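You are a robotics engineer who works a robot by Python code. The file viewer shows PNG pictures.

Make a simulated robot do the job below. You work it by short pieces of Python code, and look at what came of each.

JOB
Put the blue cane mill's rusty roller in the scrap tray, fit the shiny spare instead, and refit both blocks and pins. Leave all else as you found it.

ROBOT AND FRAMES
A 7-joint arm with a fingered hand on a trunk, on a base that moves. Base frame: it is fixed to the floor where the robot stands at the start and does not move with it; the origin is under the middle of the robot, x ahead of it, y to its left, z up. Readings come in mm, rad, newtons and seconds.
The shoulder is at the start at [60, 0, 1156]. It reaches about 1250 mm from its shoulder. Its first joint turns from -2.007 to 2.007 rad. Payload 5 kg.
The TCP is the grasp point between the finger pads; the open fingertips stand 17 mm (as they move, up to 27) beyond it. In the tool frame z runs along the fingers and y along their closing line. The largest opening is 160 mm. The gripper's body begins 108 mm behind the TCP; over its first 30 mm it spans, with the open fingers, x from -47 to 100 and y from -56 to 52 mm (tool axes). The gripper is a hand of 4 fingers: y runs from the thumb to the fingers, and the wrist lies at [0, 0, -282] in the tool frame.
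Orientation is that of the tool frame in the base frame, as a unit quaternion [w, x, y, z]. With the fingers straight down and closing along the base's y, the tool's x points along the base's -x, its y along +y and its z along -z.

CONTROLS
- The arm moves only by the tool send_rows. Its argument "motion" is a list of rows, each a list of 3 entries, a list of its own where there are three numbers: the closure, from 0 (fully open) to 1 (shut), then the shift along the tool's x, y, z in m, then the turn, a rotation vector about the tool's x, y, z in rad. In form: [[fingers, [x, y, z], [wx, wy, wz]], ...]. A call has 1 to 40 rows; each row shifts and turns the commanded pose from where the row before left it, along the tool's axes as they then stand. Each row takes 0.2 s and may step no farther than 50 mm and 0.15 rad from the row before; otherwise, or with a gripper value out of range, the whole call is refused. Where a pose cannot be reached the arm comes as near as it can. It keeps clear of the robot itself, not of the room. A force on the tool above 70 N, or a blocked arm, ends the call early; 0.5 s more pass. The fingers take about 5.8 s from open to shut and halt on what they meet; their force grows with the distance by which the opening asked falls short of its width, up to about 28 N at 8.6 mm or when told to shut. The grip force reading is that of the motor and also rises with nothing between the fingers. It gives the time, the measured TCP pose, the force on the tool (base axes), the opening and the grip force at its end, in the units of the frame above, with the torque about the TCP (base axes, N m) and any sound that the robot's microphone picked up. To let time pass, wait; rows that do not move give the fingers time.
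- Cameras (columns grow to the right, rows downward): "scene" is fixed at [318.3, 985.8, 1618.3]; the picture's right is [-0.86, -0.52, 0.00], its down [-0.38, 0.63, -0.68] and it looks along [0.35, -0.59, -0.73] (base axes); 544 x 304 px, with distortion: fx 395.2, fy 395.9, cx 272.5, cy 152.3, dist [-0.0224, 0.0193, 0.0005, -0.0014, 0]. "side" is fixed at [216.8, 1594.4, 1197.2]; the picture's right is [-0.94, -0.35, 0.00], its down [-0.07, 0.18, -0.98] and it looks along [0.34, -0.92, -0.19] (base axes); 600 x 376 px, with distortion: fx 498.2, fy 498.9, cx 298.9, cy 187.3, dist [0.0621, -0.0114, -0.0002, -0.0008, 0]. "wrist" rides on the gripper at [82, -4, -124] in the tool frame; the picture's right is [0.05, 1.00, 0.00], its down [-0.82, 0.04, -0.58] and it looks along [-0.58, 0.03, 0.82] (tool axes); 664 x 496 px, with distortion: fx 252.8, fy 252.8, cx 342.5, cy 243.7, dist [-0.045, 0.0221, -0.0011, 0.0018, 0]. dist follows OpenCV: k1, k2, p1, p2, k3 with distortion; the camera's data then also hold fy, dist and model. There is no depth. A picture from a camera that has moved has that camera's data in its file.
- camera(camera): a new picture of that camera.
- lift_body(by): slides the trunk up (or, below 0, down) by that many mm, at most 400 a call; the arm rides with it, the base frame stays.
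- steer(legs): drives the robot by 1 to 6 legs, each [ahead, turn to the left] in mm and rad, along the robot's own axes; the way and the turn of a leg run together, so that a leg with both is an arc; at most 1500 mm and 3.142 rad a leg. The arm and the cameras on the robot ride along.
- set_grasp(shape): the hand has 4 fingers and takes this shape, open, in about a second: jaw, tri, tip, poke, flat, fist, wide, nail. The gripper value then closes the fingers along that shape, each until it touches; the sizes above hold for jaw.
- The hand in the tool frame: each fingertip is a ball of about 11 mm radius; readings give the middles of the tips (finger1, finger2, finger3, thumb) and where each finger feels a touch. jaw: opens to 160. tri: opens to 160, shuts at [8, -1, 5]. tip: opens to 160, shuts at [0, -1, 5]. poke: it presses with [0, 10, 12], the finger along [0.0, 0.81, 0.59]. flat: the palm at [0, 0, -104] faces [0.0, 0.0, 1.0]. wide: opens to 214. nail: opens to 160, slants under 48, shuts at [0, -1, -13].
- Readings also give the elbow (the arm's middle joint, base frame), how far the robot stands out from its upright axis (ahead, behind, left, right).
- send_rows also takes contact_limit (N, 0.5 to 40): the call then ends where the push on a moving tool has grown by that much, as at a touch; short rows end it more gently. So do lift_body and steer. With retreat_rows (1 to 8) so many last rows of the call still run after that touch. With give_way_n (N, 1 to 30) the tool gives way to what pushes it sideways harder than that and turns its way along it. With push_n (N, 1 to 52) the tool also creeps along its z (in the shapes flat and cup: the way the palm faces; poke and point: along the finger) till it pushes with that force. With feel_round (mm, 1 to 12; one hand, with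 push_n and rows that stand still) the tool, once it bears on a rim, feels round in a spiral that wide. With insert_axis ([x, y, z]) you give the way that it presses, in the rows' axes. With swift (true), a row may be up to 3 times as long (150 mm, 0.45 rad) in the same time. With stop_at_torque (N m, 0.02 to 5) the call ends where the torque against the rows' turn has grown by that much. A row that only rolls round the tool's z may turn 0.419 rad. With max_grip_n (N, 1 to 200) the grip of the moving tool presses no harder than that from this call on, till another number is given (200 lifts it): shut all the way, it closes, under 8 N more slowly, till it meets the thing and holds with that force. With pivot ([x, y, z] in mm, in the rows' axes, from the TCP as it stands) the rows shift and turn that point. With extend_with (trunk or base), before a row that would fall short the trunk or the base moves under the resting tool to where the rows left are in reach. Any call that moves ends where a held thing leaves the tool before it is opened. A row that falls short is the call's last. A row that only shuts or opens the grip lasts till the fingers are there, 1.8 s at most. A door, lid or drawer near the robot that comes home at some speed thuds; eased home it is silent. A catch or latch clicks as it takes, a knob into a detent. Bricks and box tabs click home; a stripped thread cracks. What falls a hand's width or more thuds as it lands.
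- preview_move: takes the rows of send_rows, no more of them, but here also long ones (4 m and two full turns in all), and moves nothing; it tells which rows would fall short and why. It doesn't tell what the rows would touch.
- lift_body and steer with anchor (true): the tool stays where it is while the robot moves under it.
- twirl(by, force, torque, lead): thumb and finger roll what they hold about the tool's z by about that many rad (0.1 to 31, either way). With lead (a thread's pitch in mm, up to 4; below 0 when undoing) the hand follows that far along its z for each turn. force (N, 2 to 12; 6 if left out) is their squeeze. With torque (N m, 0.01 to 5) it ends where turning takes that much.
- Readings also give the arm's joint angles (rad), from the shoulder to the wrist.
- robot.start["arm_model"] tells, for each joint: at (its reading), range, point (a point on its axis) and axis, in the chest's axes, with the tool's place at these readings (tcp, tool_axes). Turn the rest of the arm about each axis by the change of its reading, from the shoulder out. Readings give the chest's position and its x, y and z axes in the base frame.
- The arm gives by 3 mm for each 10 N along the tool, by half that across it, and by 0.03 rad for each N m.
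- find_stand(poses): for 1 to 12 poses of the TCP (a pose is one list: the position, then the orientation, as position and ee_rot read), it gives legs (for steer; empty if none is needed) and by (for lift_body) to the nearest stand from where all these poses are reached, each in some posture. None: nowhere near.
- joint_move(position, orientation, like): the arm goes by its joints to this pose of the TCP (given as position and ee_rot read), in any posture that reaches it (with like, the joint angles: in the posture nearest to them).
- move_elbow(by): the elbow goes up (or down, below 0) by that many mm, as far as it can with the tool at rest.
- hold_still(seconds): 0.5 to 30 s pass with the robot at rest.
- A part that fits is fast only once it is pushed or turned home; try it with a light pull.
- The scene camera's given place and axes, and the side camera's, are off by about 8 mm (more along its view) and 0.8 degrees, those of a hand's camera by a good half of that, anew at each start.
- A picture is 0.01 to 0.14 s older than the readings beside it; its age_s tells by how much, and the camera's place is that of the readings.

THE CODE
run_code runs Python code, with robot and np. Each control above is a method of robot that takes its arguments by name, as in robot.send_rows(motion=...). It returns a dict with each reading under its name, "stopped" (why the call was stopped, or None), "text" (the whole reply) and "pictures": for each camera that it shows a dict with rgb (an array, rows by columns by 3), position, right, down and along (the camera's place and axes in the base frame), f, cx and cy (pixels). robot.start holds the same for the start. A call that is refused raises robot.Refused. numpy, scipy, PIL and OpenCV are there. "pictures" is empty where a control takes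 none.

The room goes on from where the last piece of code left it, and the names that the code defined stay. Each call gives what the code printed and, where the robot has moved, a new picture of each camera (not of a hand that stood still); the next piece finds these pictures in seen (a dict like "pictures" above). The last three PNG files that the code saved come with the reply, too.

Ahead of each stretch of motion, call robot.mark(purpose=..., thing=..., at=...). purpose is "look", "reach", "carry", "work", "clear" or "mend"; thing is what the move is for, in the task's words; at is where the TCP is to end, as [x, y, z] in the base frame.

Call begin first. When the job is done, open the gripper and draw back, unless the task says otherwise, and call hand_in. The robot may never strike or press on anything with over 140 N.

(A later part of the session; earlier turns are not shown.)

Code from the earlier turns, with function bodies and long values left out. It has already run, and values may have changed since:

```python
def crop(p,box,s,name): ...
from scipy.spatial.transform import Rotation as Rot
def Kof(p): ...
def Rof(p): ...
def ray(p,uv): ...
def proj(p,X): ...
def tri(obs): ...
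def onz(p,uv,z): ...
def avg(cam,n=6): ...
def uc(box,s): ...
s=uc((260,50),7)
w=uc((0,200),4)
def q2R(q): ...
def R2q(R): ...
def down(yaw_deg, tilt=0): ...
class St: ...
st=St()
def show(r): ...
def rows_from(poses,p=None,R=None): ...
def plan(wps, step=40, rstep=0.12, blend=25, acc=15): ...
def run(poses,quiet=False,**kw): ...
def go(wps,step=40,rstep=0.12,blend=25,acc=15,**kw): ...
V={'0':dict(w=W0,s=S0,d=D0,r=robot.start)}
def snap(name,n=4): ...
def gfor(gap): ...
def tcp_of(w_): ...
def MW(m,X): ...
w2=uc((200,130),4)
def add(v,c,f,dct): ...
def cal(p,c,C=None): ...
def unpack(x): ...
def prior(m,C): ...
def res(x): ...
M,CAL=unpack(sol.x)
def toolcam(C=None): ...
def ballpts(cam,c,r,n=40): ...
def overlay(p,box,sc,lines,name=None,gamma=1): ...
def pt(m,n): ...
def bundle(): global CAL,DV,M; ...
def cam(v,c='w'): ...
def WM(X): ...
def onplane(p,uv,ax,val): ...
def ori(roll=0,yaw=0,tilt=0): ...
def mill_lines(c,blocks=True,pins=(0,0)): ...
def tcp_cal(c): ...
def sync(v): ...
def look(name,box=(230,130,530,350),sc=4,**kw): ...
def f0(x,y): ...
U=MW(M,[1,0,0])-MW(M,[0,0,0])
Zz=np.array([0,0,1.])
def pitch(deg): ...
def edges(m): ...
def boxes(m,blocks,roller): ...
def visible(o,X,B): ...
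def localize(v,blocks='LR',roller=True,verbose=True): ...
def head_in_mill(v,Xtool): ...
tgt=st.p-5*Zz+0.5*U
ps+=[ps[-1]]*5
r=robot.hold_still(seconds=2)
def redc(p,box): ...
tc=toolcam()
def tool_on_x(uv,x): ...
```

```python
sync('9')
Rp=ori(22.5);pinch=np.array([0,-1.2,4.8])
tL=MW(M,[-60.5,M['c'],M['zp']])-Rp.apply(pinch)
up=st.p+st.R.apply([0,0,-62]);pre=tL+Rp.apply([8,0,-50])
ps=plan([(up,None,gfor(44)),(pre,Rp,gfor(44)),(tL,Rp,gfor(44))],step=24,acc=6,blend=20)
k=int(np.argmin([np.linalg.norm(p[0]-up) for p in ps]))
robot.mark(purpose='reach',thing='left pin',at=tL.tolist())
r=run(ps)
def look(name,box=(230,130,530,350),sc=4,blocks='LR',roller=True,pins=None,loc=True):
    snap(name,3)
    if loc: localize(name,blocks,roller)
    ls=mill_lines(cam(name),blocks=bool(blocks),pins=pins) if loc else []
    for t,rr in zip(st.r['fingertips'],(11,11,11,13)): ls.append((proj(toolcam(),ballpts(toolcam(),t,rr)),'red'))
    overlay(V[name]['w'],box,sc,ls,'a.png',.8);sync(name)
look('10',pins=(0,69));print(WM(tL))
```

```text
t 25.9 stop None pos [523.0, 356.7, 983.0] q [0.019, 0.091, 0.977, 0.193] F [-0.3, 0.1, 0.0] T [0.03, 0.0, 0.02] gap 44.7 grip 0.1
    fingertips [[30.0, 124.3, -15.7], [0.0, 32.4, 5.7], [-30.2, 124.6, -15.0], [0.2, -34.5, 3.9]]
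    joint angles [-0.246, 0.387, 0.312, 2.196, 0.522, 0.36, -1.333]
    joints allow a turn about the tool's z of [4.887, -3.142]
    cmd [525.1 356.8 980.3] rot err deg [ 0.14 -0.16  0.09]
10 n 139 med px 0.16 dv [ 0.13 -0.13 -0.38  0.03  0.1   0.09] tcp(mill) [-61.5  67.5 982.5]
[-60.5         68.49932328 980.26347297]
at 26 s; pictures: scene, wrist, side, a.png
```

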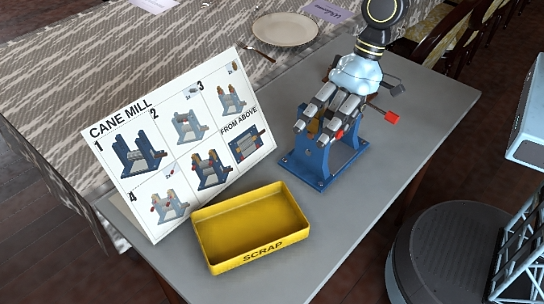

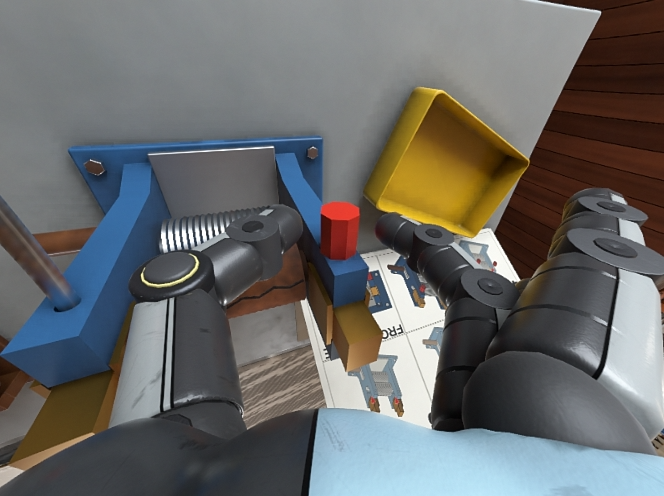

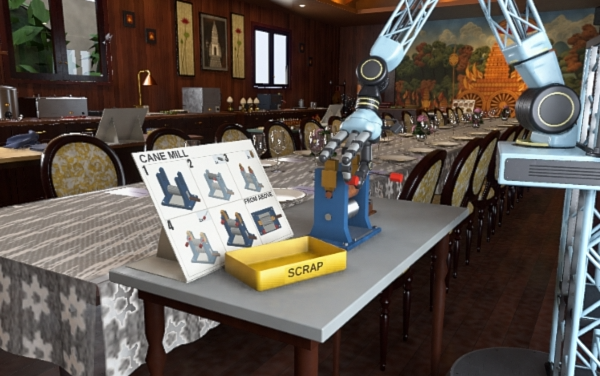

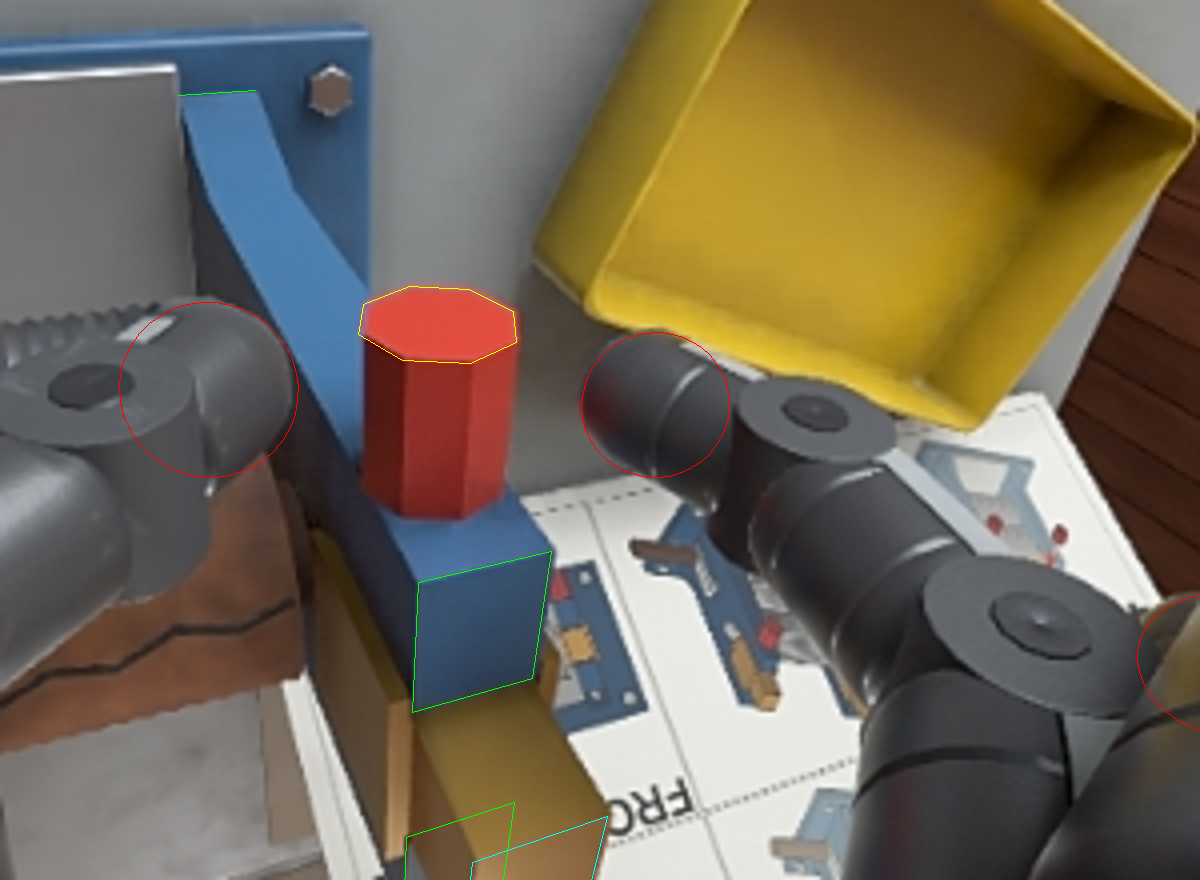

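```python
tL=MW(M,[-60.3,M['c']-.3,979.8])
p0_=st.p.copy()
ps=[(p0_+(tL-p0_)*a,Rp,gfor(x)) for a,x in ((.5,39),(1,34),(1,30))]+[(tL,Rp,1.0)]*3
r=run(ps,max_grip_n=14)
look('11',pins=(0,69));h0=head_in_mill('11',[0,-.5,5]);print(h0)
assert 16<r['finger_gap']<23 and r['grip_force']>10
holdL=st.p.copy()
tgt=st.p-69.3*U-6.3*Zz
robot.mark(purpose='work',thing='left pin',at=tgt.tolist())
R0_=st.R
ps=plan([(st.p-45*U-.5*Zz,),(st.p-65*U-2*Zz,pitch(1.3)*R0_),(tgt,pitch(4.3)*R0_)],step=5,rstep=.02,acc=1.2,blend=3);ps+=[ps[-1]]*2
r=run(ps,contact_limit=12)
look('12',pins=(69,69),box=(230,170,530,390));print(head_in_mill('12',[0,-.5,5])-h0)
for v in ('4','7','11','12'):print(redc(V[v]['w'],(290,170,390,280)))
```

```text
t 29.1 stop None pos [523.4, 357.7, 977.7] q [0.019, 0.091, 0.977, 0.193] F [-0.1, -0.4, -0.4] T [0.0, 0.01, 0.0] gap 20.1 grip 13.8
    mean force [0.14, -0.14, -0.24]
    fingertips [[30.6, 102.2, 1.7], [-0.4, 16.9, 5.9], [-29.5, 102.3, 1.8], [-0.5, -23.2, 3.4]]
    touch [None, [0.8, 9.9, 3.9], None, [-0.3, -13.3, 1.9]]
    joint angles [-0.246, 0.396, 0.314, 2.192, 0.522, 0.354, -1.335]
    joints allow a turn about the tool's z of [4.887, -3.142]
    cmd [525.4 357.2 979.8] rot err deg [ 0.14 -0.16  0.09]
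11 n 135 med px 0.23 dv [-0.59  0.88 -0.23 -0.09  0.11  0.1 ] tcp(mill) [-59.7  69.1 978.4]
[-59.7201493   70.53564476 973.56645465]
t 33.6 stop None pos [454.3, 371.2, 973.3] q [0.051, 0.082, 0.976, 0.193] F [-0.7, -0.5, -1.1] T [-0.01, 0.01, -0.01] gap 20.0 grip 14.0
    mean force [0.18, -0.2, 0.39]
    fingertips [[30.1, 95.4, 4.7], [-0.4, 16.9, 5.9], [-30.0, 94.5, 4.0], [-0.1, -22.2, 2.4]]
    touch [None, [0.8, 9.9, 4.6], None, [1.0, -12.8, 1.8]]
    joint angles [-0.295, 0.328, 0.387, 2.346, 0.565, 0.18, -1.304]
    joints allow a turn about the tool's z of [4.887, -3.491]
    cmd [457.8 369.9 972.1] rot err deg [-0.35  0.57  0.01]
12 n 87 med px 0.24 dv [-0.62  0.24  0.51  0.21  0.09  0.11] tcp(mill) [-130.5   69.   973.3]
[-70.45415373  -0.08733273  -5.03297097]
[ 338.96  230.92 2132.76]
[ 339.07  231.12 2137.56]
[ 338.31  231.76 2120.84]
[ 338.36  231.97 2148.3 ]
at 34 s; pictures: scene, wrist, side, a.png
```

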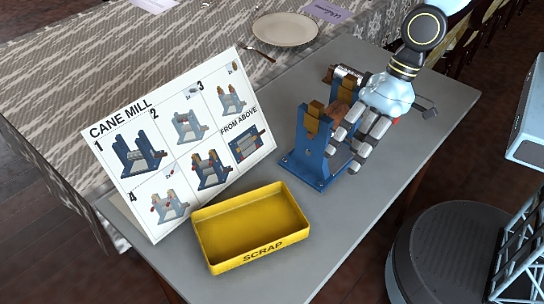

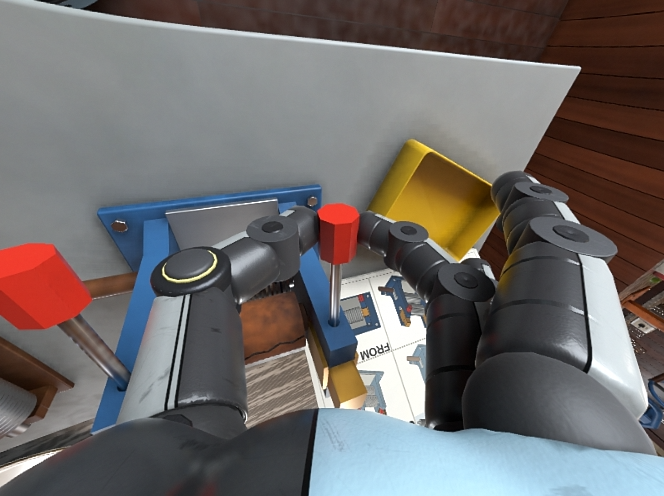

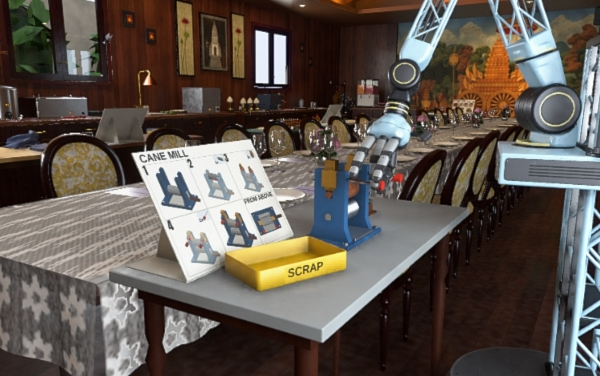

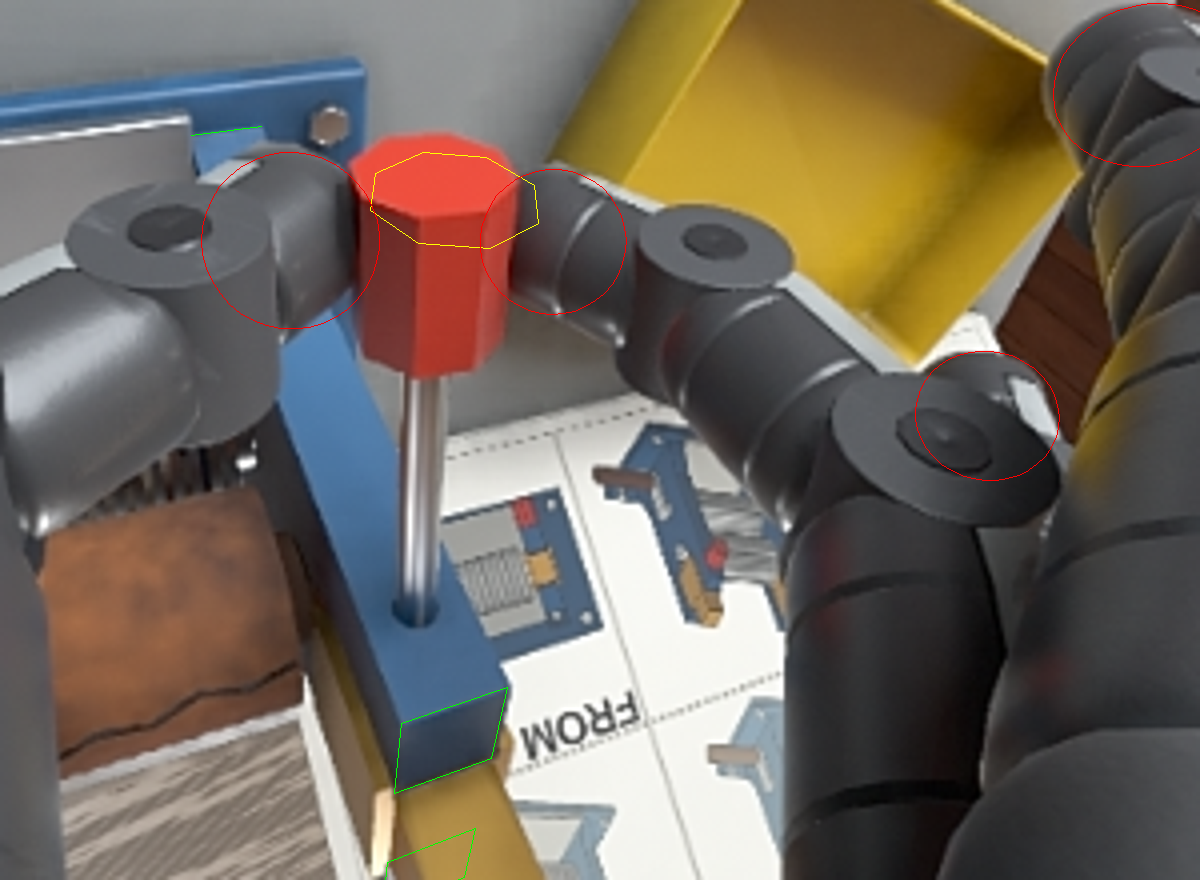

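```python
def T3(obs): 
    X,e=tri([(cam(v,c),np.array(uv,float)) for v,c,uv in obs]);return WM(X).round(1),e
h=lambda x,y:((x+.5)/2-.5,(y+.5)/2-.5)
print('tray rim front-right',T3([('0','s',h(619,451)),('0','d',h(692,502)),('0','w',h(638,504)),('1','w',h(899,361))]))
print('tray rim front-left',T3([('0','s',h(424,532)),('0','d',h(517,543)),('0','w',h(823,608))]))
print('tray rim back-right',T3([('0','s',h(563,362)),('0','d',h(617,473)),('0','w',h(558,593)),('1','w',h(794,499))]))
print('tray rim back-left',T3([('0','s',h(381,428)),('0','d',h(451,506)),('0','w',h(737,674))]))
print('table FL',T3([('0','d',h(644,657)),('1','w',h(1293,232))]))
print('table FR',T3([('0','d',h(938,417)),('1','s',(481,90))]))
print('chart bottom right',T3([('0','s',h(553,295)),('0','d',h(587,472)),('0','w',h(466,613))]))
print('chart top right',T3([('0','s',h(470,92)),('0','d',h(502,279))]))
print('chart top left',T3([('0','s',h(161,263)),('0','d',h(263,306))]))
print('chart bottom left',T3([('0','s',h(309,490)),('0','d',h(374,566)),('0','w',h(798,666))]))
for uv in ((0,168),(400,192),(900,209)):print('edge',onplane(cam('1'),h(*uv),2,801))
crop(V['4']['w'],(10,235,170,395),6,'a.png');crop(V['5']['w'],(50,275,170,415),7,'b.png');crop(V['12']['s'],(310,50,390,110),13,'c.png')
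```

```text
tray rim front-right (array([-126.2,  235.3,  844.5]), [[-0.6, 0.5], [0.4, -0.5], [-0.4, -0.6], [-0.1, 0.6]])
tray rim front-left (array([-35.4, 448.3, 844.2]), [[-0.7, 0.4], [0.6, -0.2], [-0.4, -0.0]])
tray rim back-right (array([  6.1, 177.4, 842.9]), [[-0.2, -0.5], [-0.2, -0.4], [0.2, -0.9], [0.2, -0.3]])
tray rim back-left (array([ 94.4, 394. , 845.5]), [[-0.0, 0.5], [-0.3, -0.5], [-0.3, -0.2]])
table FL (array([-217.5,  518.2,  799. ]), [[0.9, 0.4], [-0.1, 1.2]])
table FR (array([-214.7, -596.3,  789.5]), [[-0.6, 0.0], [0.7, 0.1]])
chart bottom right (array([115.9,  69.4, 800.5]), [[0.1, -0.5], [-0.3, -0.4], [0.6, -1.0]])
chart top right (array([ 262. ,   66.2, 1061.9]), [[0.3, 0.1], [-0.3, -0.1]])
chart top left (array([ 269.3,  486.2, 1063.5]), [[0.1, 0.0], [-0.1, -0.0]])
chart bottom left (array([119.3, 489. , 801.9]), [[-0.4, 0.0], [0.2, -0.2], [-0.1, -0.3]])
edge [-220.5 -400.7  801. ]
edge [-222.1 -134.4  801. ]
edge [-224.4  223.9  801. ]
at 34 s; pictures: a.png, b.png, c.png
```

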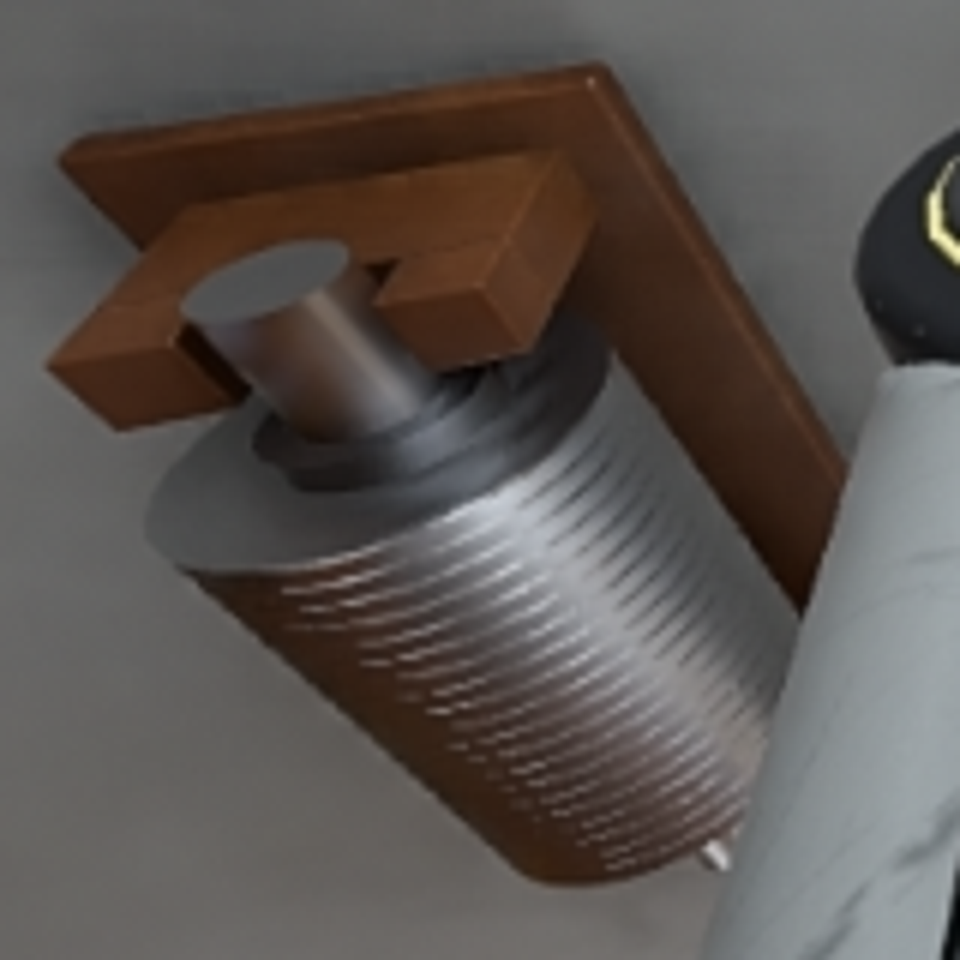

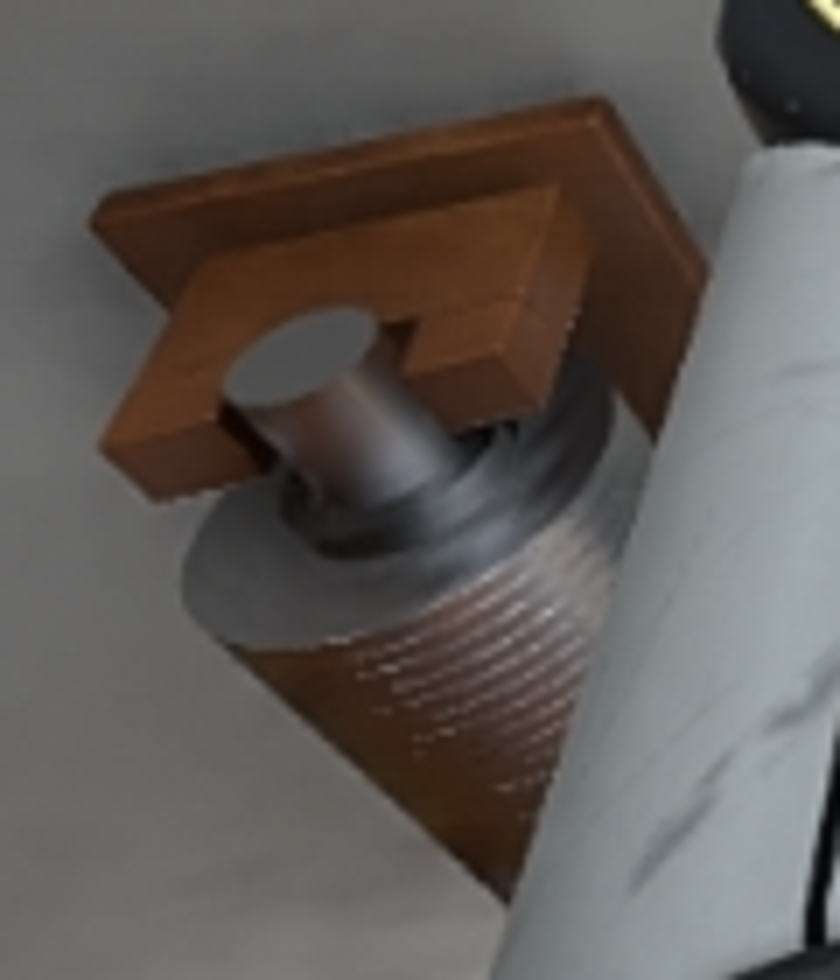

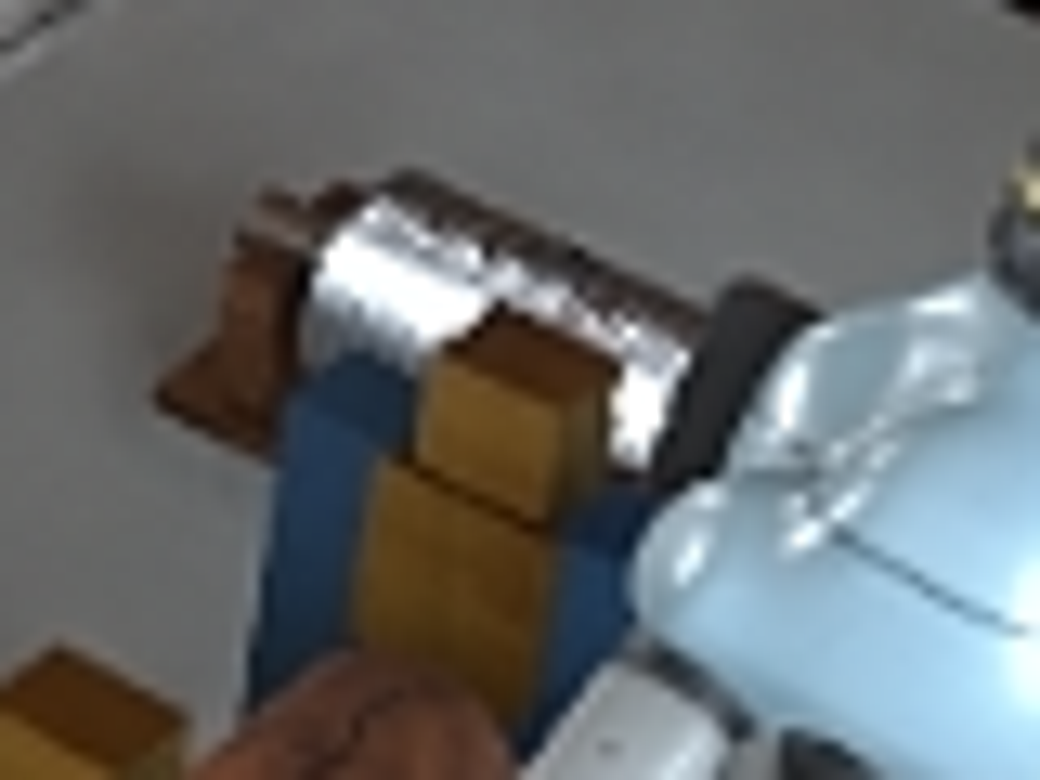

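```python
w4=uc((10,235),6);w5=uc((50,275),7)
print('axle end',T3([('4','w',w4(266,281)),('5','w',w5(300,356)),('0','w',w(112,252)),('0','s',s(801,269))]))
print('base front-left',T3([('4','w',w4(593,82)),('5','w',w5(594,112)),('0','w',w(265,208))]))
print('base front-right',T3([('4','w',w4(58,160)),('5','w',w5(90,220)),('0','w',w(100,183)),('0','s',s(827,299))]))
print('post front-left',T3([('4','w',w4(484,287)),('5','w',w5(496,348)),('0','w',w(170,272))]))
print('post front-right',T3([('4','w',w4(47,366)),('5','w',w5(97,448)),('0','w',w(44,257))]))
print('base rear-left',onplane(cam('0','s'),s(432,210),2,807),onplane(cam('2'),w2(104,611),2,805))
print('rear axle end',onplane(cam('0','s'),s(490,113),2,851))
print('crank end',T3([('0','w',w(388,232)),('2','w',w2(184,285)),('3','w',(214.5,209)),('4','w',(192,222))]))
```

```text
axle end (array([  31.3, -292.5,  844. ]), [[0.7, -1.1], [0.3, -0.2], [-1.3, -0.2], [-0.4, -0.2]])
base front-left (array([  30.9, -263.7,  801.9]), [[0.3, -0.3], [-0.2, 0.5], [0.0, -0.1]])
base front-right (array([  30.3, -331.2,  803.7]), [[0.6, 0.1], [-0.5, 0.3], [0.2, -0.0], [0.1, 0.1]])
post front-left (array([  40.7, -272. ,  843.3]), [[-0.7, -0.5], [0.1, 0.3], [0.3, 0.2]])
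post front-right (array([  41.2, -320.6,  843.7]), [[0.6, 0.1], [0.1, 0.3], [-0.2, -0.3]])
base rear-left [ 204.  -257.1  807. ] [ 205.9 -262.4  805. ]
rear axle end [ 196.8 -285.5  851. ]
crank end (array([  -5.5, -169.7,  838.6]), [[-0.1, 0.2], [0.3, -1.1], [-0.7, 0.8], [0.6, 0.3]])
at 34 s; pictures: none, as the robot has not moved
```

```python
sync('12')
tgt=st.p-1.6*Zz+.8*U
robot.mark(purpose='clear',thing='left pin',at=tgt.tolist())
r=run([(tgt,st.R,1.0),(tgt,st.R,gfor(43))],quiet=True)
snap('13',3);localize('13');print(redc(V['13']['w'],(290,170,390,280)))
pinL_pose=tcp_cal(cam('13'));sync('13')
assert abs(redc(V['13']['w'],(290,170,390,280))[1]-231)<4
Rb=ori(0)
def blk(sd): return MW(M,[0,sd*M['c']+0.5,1019.])
robot.mark(purpose='reach',thing='left block',at=blk(1).tolist())
r=go([(st.p+st.R.apply([0,0,-40]),None,gfor(46)),(MW(M,[-35,69.5,1042]),Rb),(blk(1),Rb)],step=20,rstep=.08,acc=6,blend=18)
look('14',box=(200,100,500,320))
overlay(V['13']['w'],(230,170,530,390),3,mill_lines(cam('13'),pins=(69,69)),'b.png',.8);
```

```text
13 n 92 med px 0.22 dv [-0.52 -1.44 -0.05  0.07  0.09  0.05] tcp(mill) [-129.7   69.1  971.2]
[ 338.9   232.05 2118.4 ]
t 38.5 stop None pos [583.0, 346.8, 1020.0] q [0.0, 0.093, 0.996, 0.0] F [-0.2, -0.9, -1.4] T [-0.01, 0.02, 0.01] gap 46.6 grip 0.0
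    fingertips [[30.0, 124.1, -13.7], [-0.8, 32.6, 6.4], [-29.7, 125.0, -14.9], [0.3, -35.3, 4.5]]
    joint angles [-0.578, 0.463, 0.009, 1.859, -0.005, 0.82, -0.794]
    joints allow a turn about the tool's z of [4.712, -3.142]
    cmd [ 584.8  347.  1019. ] rot err deg [0.   0.   0.15]
14 n 213 med px 0.29 dv [-0.24  0.4   0.32 -0.02  0.14 -0.03] tcp(mill) [   0.7   69.6 1019.2]
at 38 s; pictures: scene, wrist, side, a.png, b.png
```

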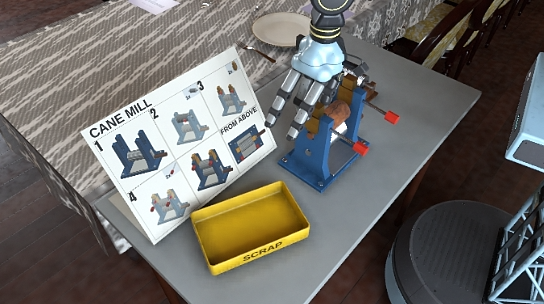

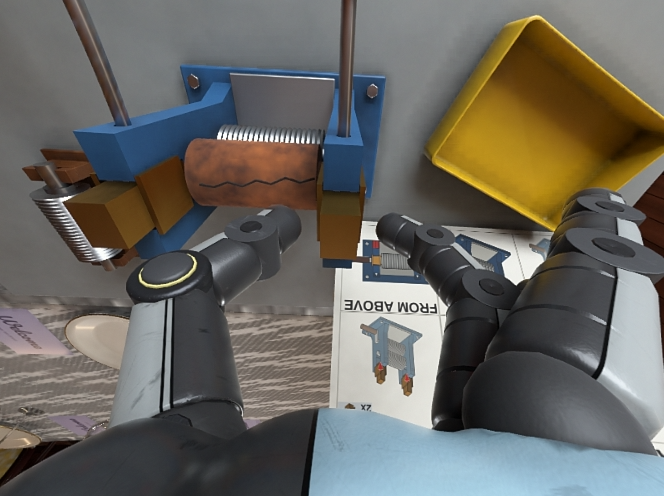

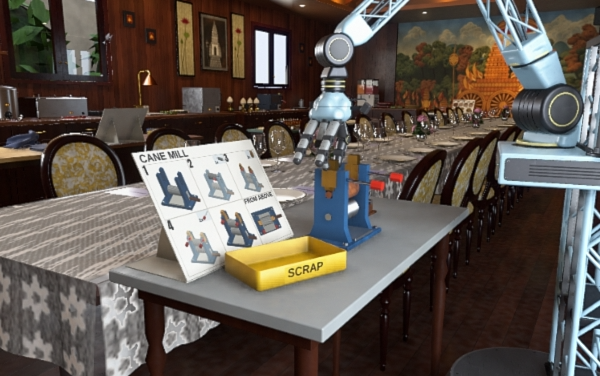

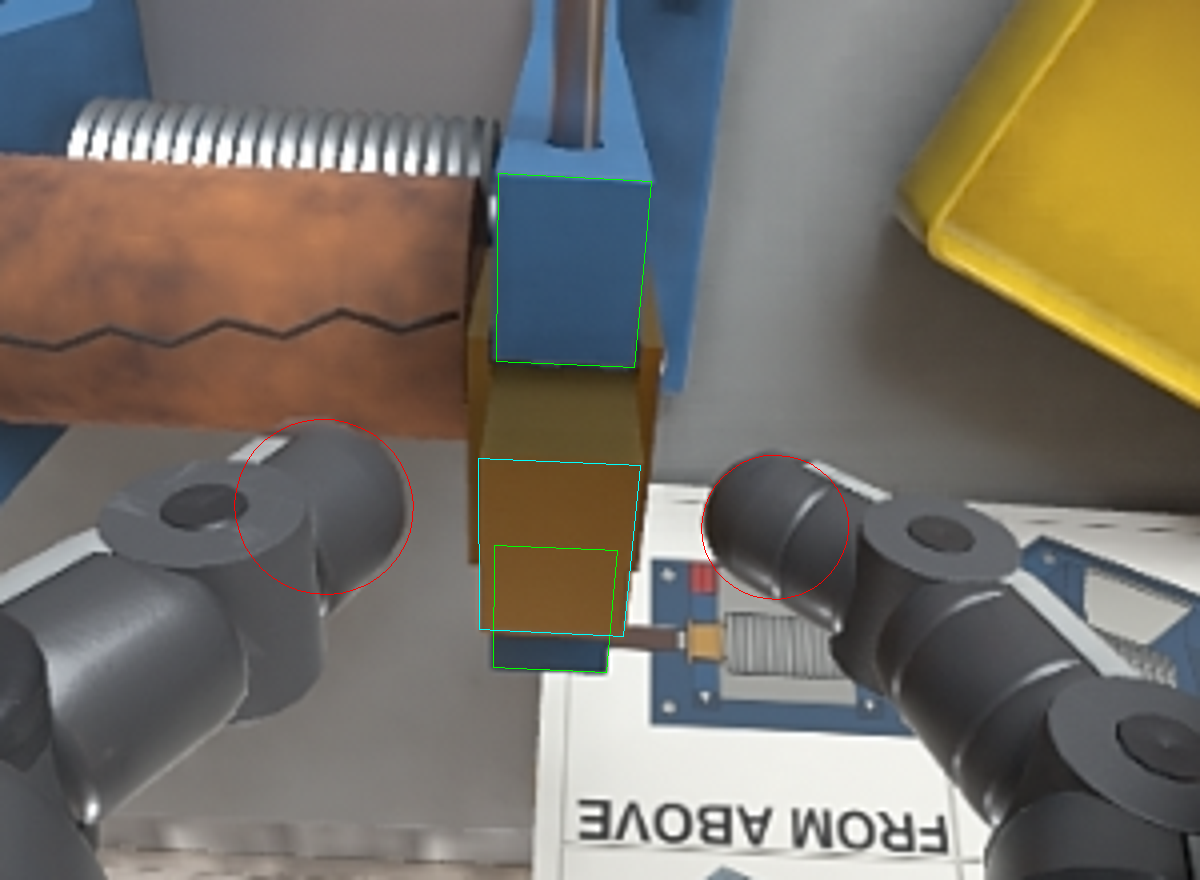

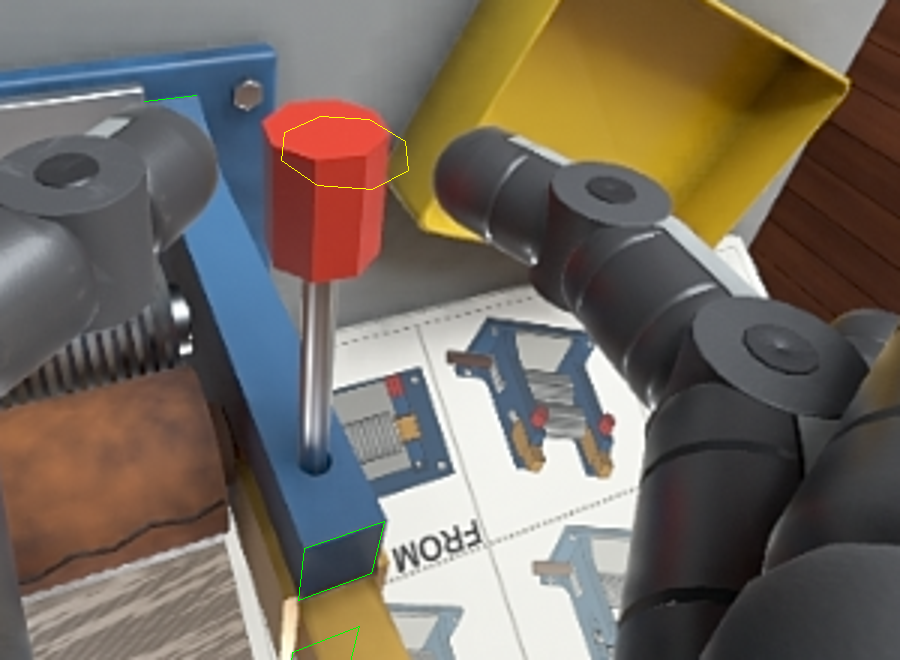

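```python
def pinch_at(t,R,N=14,gaps=(39,34,30)):
    p0_=st.p.copy();n=len(gaps)
    ps=[(p0_+(t-p0_)*min(1,(i+1)/(n-1)),R,gfor(x)) for i,x in enumerate(gaps)]+[(t,R,1.0)]*3
    return run(ps,max_grip_n=N)
r=pinch_at(blk(1),Rb)
snap('15',3);localize('15');sync('15');blkL_seat=tcp_cal(cam('15'))
assert 16<r['finger_gap']<23 and r['grip_force']>10
top=st.p+105*Zz
robot.mark(purpose='carry',thing='left block',at=top.tolist())
r=go([(st.p+12*Zz,)],step=5,acc=3,contact_limit=9)
if not r['stopped']:
    ps=plan([(top,)],step=16,acc=5);ps+=[ps[-1]]*3
    r=run(ps)
look('16',box=(200,100,500,320),blocks='R')
crop(V['16']['d'],(300,100,400,200),10,'b.png')
```

```text
t 41.5 stop None pos [582.3, 348.1, 1018.8] q [0.001, 0.093, 0.996, 0.0] F [0.1, -0.1, 0.1] T [0.05, -0.01, 0.0] gap 19.0 grip 14.4
    mean force [0.27, 0.47, 0.09]
    fingertips [[29.1, 105.0, 0.1], [-0.1, 18.0, 5.9], [-30.1, 105.0, -0.1], [0.2, -20.8, 3.5]]
    touch [None, [-1.1, 10.7, 6.9], None, [0.1, -11.6, 2.9]]
    joint angles [-0.579, 0.461, 0.009, 1.861, -0.005, 0.819, -0.792]
    joints allow a turn about the tool's z of [4.712, -3.142]
    cmd [ 584.8  347.  1019. ] rot err deg [-0.01 -0.11  0.15]
15 n 214 med px 0.3 dv [-0.63  0.07  0.71 -0.03  0.1  -0.14] tcp(mill) [   0.1   69.9 1018.8]
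t 42.7 stop None pos [583.8, 348.0, 1030.8] q [0.001, 0.093, 0.996, 0.0] F [0.9, -1.1, -4.4] T [-0.02, 0.02, 0.02] gap 18.9 grip 14.3
    fingertips [[29.7, 103.0, 1.0], [-0.1, 18.3, 5.8], [-30.5, 94.4, 3.7], [0.2, -20.8, 3.5]]
    touch [None, [-0.1, 11.2, 5.9], None, [0.0, -10.8, 3.1]]
    joint angles [-0.579, 0.449, 0.01, 1.852, -0.007, 0.841, -0.791]
    joints allow a turn about the tool's z of [4.712, -3.142]
    cmd [ 584.9  347.1 1030.8] rot err deg [-0.03 -0.02  0.01]
t 45.2 stop None pos [582.0, 348.5, 1123.5] q [0.0, 0.093, 0.996, 0.0] F [-0.1, 0.5, -4.0] T [-0.03, 0.0, 0.01] gap 19.0 grip 14.3
    mean force [-0.06, -0.39, -5.13]
    fingertips [[29.7, 103.0, 1.0], [-0.1, 18.3, 5.8], [-30.5, 94.4, 3.7], [0.2, -20.8, 3.5]]
    touch [None, [0.4, 11.1, 6.6], None, [-0.1, -11.4, 2.6]]
    joint angles [-0.59, 0.351, -0.002, 1.773, 0.0, 1.018, -0.798]
    joints allow a turn about the tool's z of [4.712, -3.142]
    cmd [ 584.9  347.1 1123.8] rot err deg [-0.02  0.09  0.01]
16 n 220 med px 0.33 dv [-0.7  -0.41  0.78 -0.03  0.07 -0.  ] tcp(mill) [  -0.1   69.9 1123.7]
at 45 s; pictures: scene, wrist, side, a.png, b.png
```

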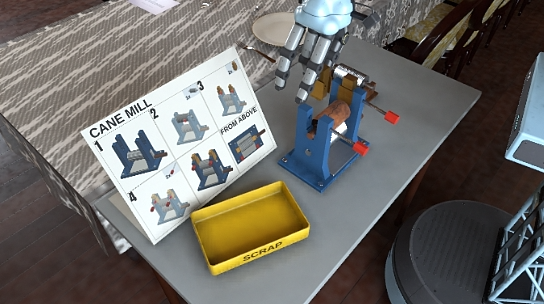

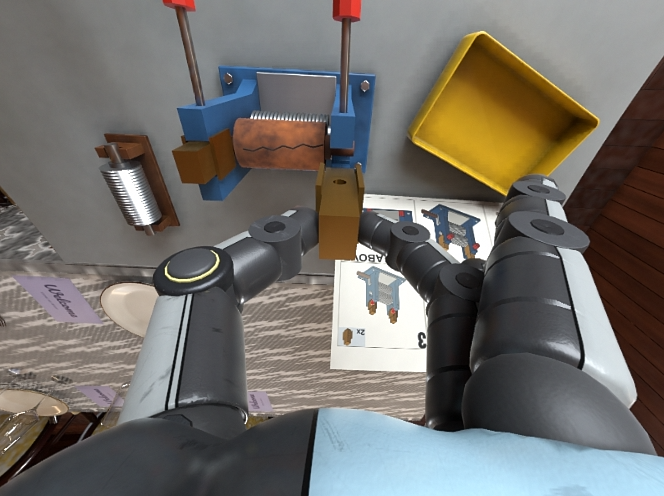

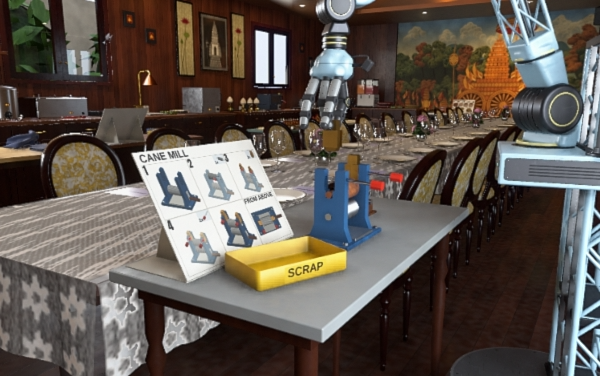

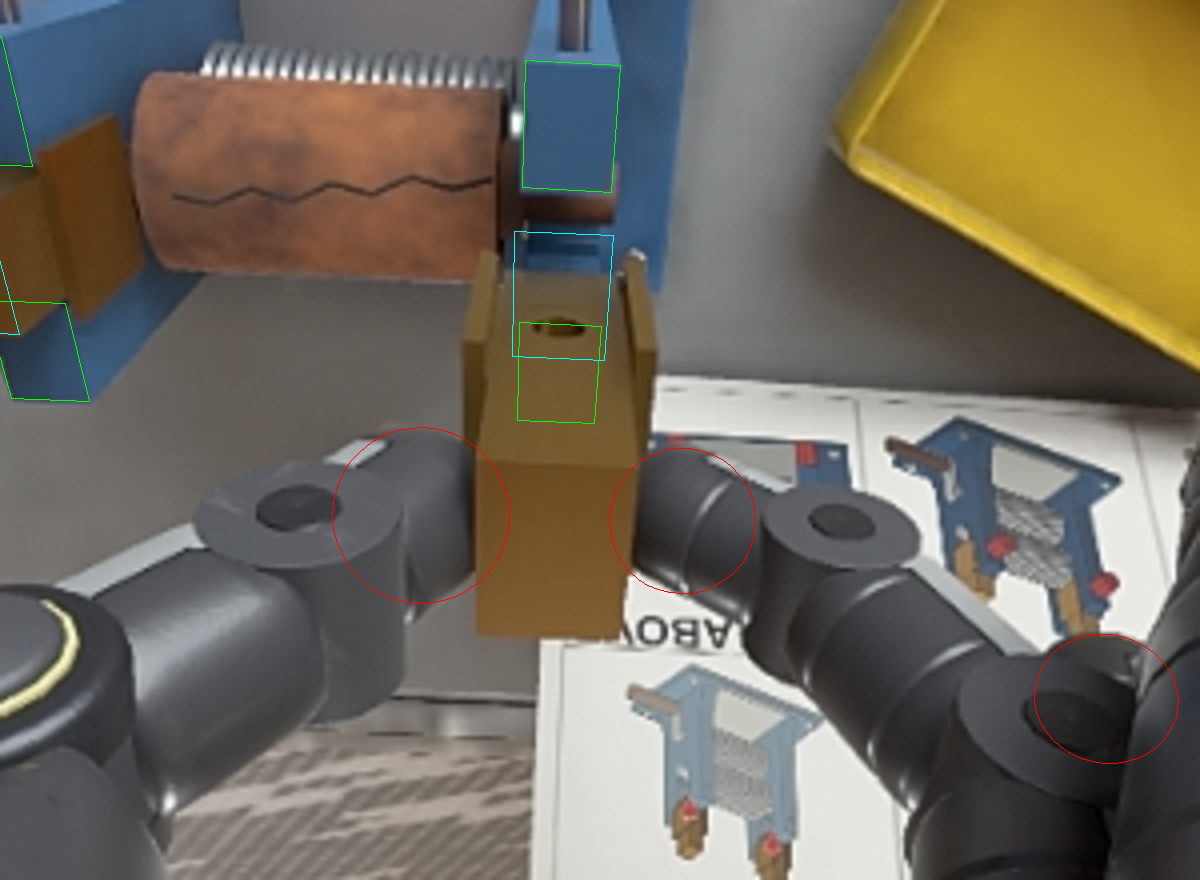

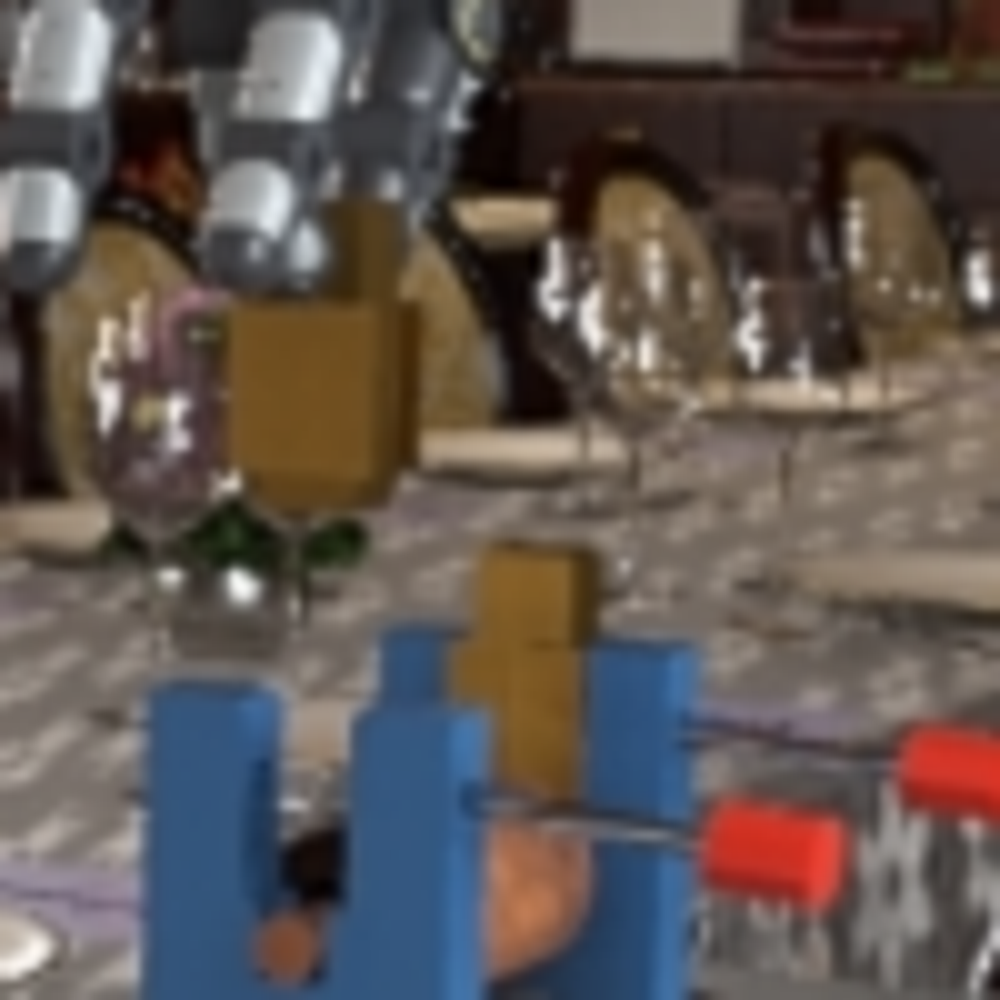

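```python
A=MW(M,[-55,-340,872]);B=MW(M,[-60,-245,872])
ps=plan([(MW(M,[-20,-140,1124]),Rb),(A+130*Zz,),(A+14*Zz,)],step=36,acc=7,blend=70)
print(robot.preview_move(motion=rows_from(ps+[(A-6*Zz,Rb,1)]))['text'])
robot.mark(purpose='carry',thing='left block',at=A.tolist())
r=run(ps)
look('17',box=(200,100,500,320),loc=False);print(WM(st.p))
```

```text
every row is in reach
fingertips at the last pose, as now bent (base frame): [[445.0, 62.0, 864.0], [459.0, -27.0, 859.0], [502.0, 42.0, 861.0], [452.0, -66.0, 862.0]]
t 49.9 stop None pos [455.0, -45.1, 884.3] q [0.0, 0.089, 0.996, 0.002] F [-0.7, 0.2, -4.4] T [-0.02, 0.01, -0.01] gap 18.9 grip 13.7
    fingertips [[29.7, 103.0, 1.0], [-0.1, 18.3, 5.8], [-30.5, 94.4, 3.7], [0.2, -20.8, 3.5]]
    touch [None, [-0.2, 10.7, 6.9], None, [0.1, -10.6, 4.0]]
    joint angles [-0.023, 0.403, -0.152, 2.475, 0.237, 0.276, -1.74]
    joints allow a turn about the tool's z of [5.76, -2.618]
    cmd [455.9 -45.8 886. ] rot err deg [-0.23  0.02 -0.31]
[ -53.92121202 -339.35975684  886.31077141]
at 50 s; pictures: scene, wrist, side, a.png
```

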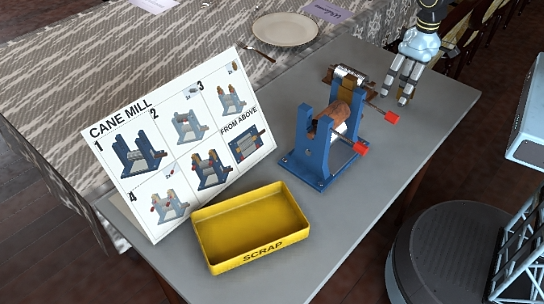

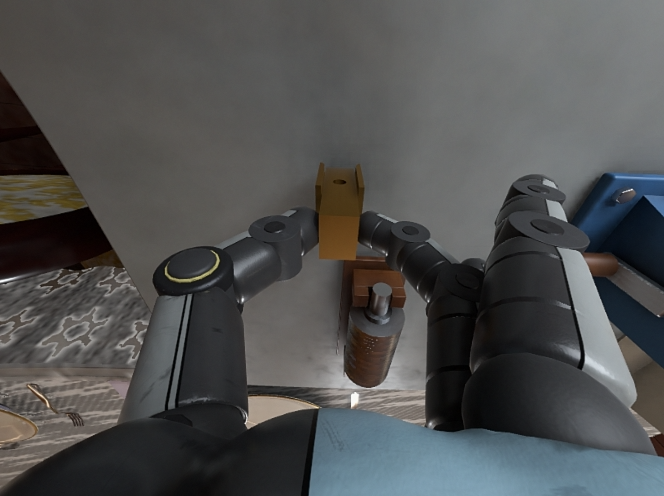

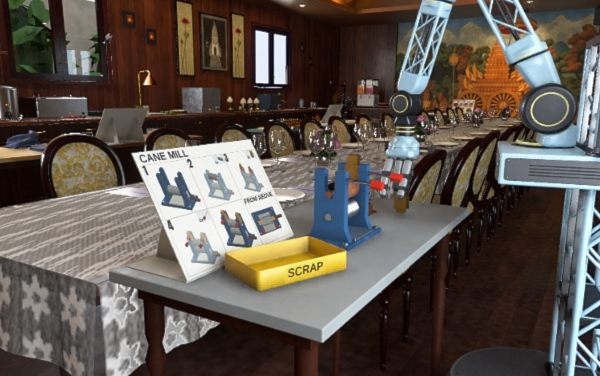

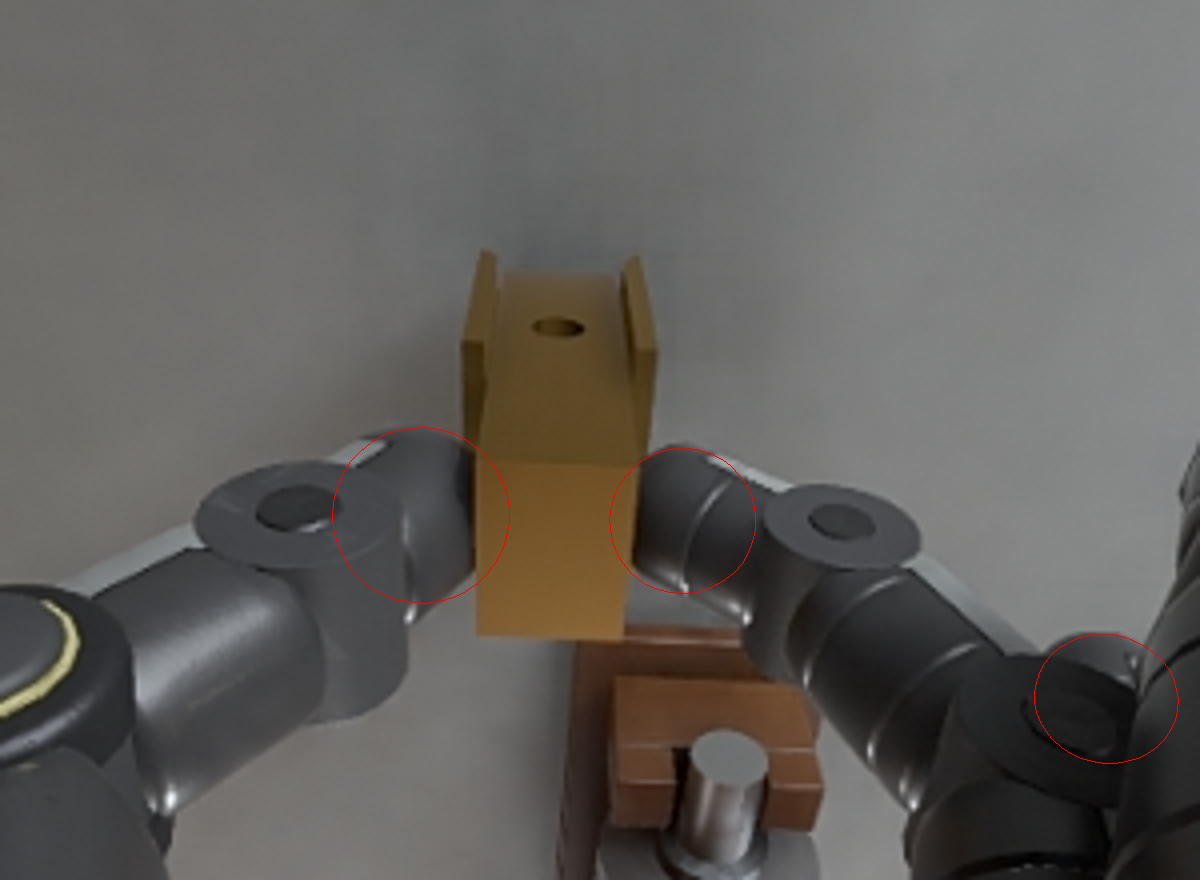

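```python
r=go([(st.p-22*Zz,)],step=2,acc=2,contact_limit=3.5)
look('18',box=(200,100,500,320),loc=False);print(WM(st.p))
crop(V['18']['d'],(370,160,440,230),13,'b.png')
```

```text
t 52.0 stop stopped in row 8: the force on the tool changed by as much as was asked; the commanded pose now lies on the row's line, as far along as the tool got pos [455.9, -44.0, 874.3] q [0.0, 0.089, 0.996, 0.002] F [0.8, -0.4, -5.2] T [-0.01, 0.02, 0.02] gap 18.9 grip 13.7
    fingertips [[29.7, 103.0, 1.0], [-0.1, 18.3, 5.8], [-30.5, 94.4, 3.7], [0.2, -20.8, 3.5]]
    touch [None, [-0.1, 11.3, 5.7], None, [0.0, -11.5, 4.0]]
    joint angles [-0.005, 0.431, -0.131, 2.471, 0.244, 0.248, -1.745]
    joints allow a turn about the tool's z of [5.76, -2.618]
    stopped in row 8 the force on the tool changed by as much as was asked; the commanded pose now lies on the row's line, as far along as the tool got
    cmd [455.9 -44.  874.3] rot err deg [0. 0. 0.]
[ -53.32014881 -337.98364084  874.22714234]
at 52 s; pictures: scene, wrist, side, a.png, b.png
```

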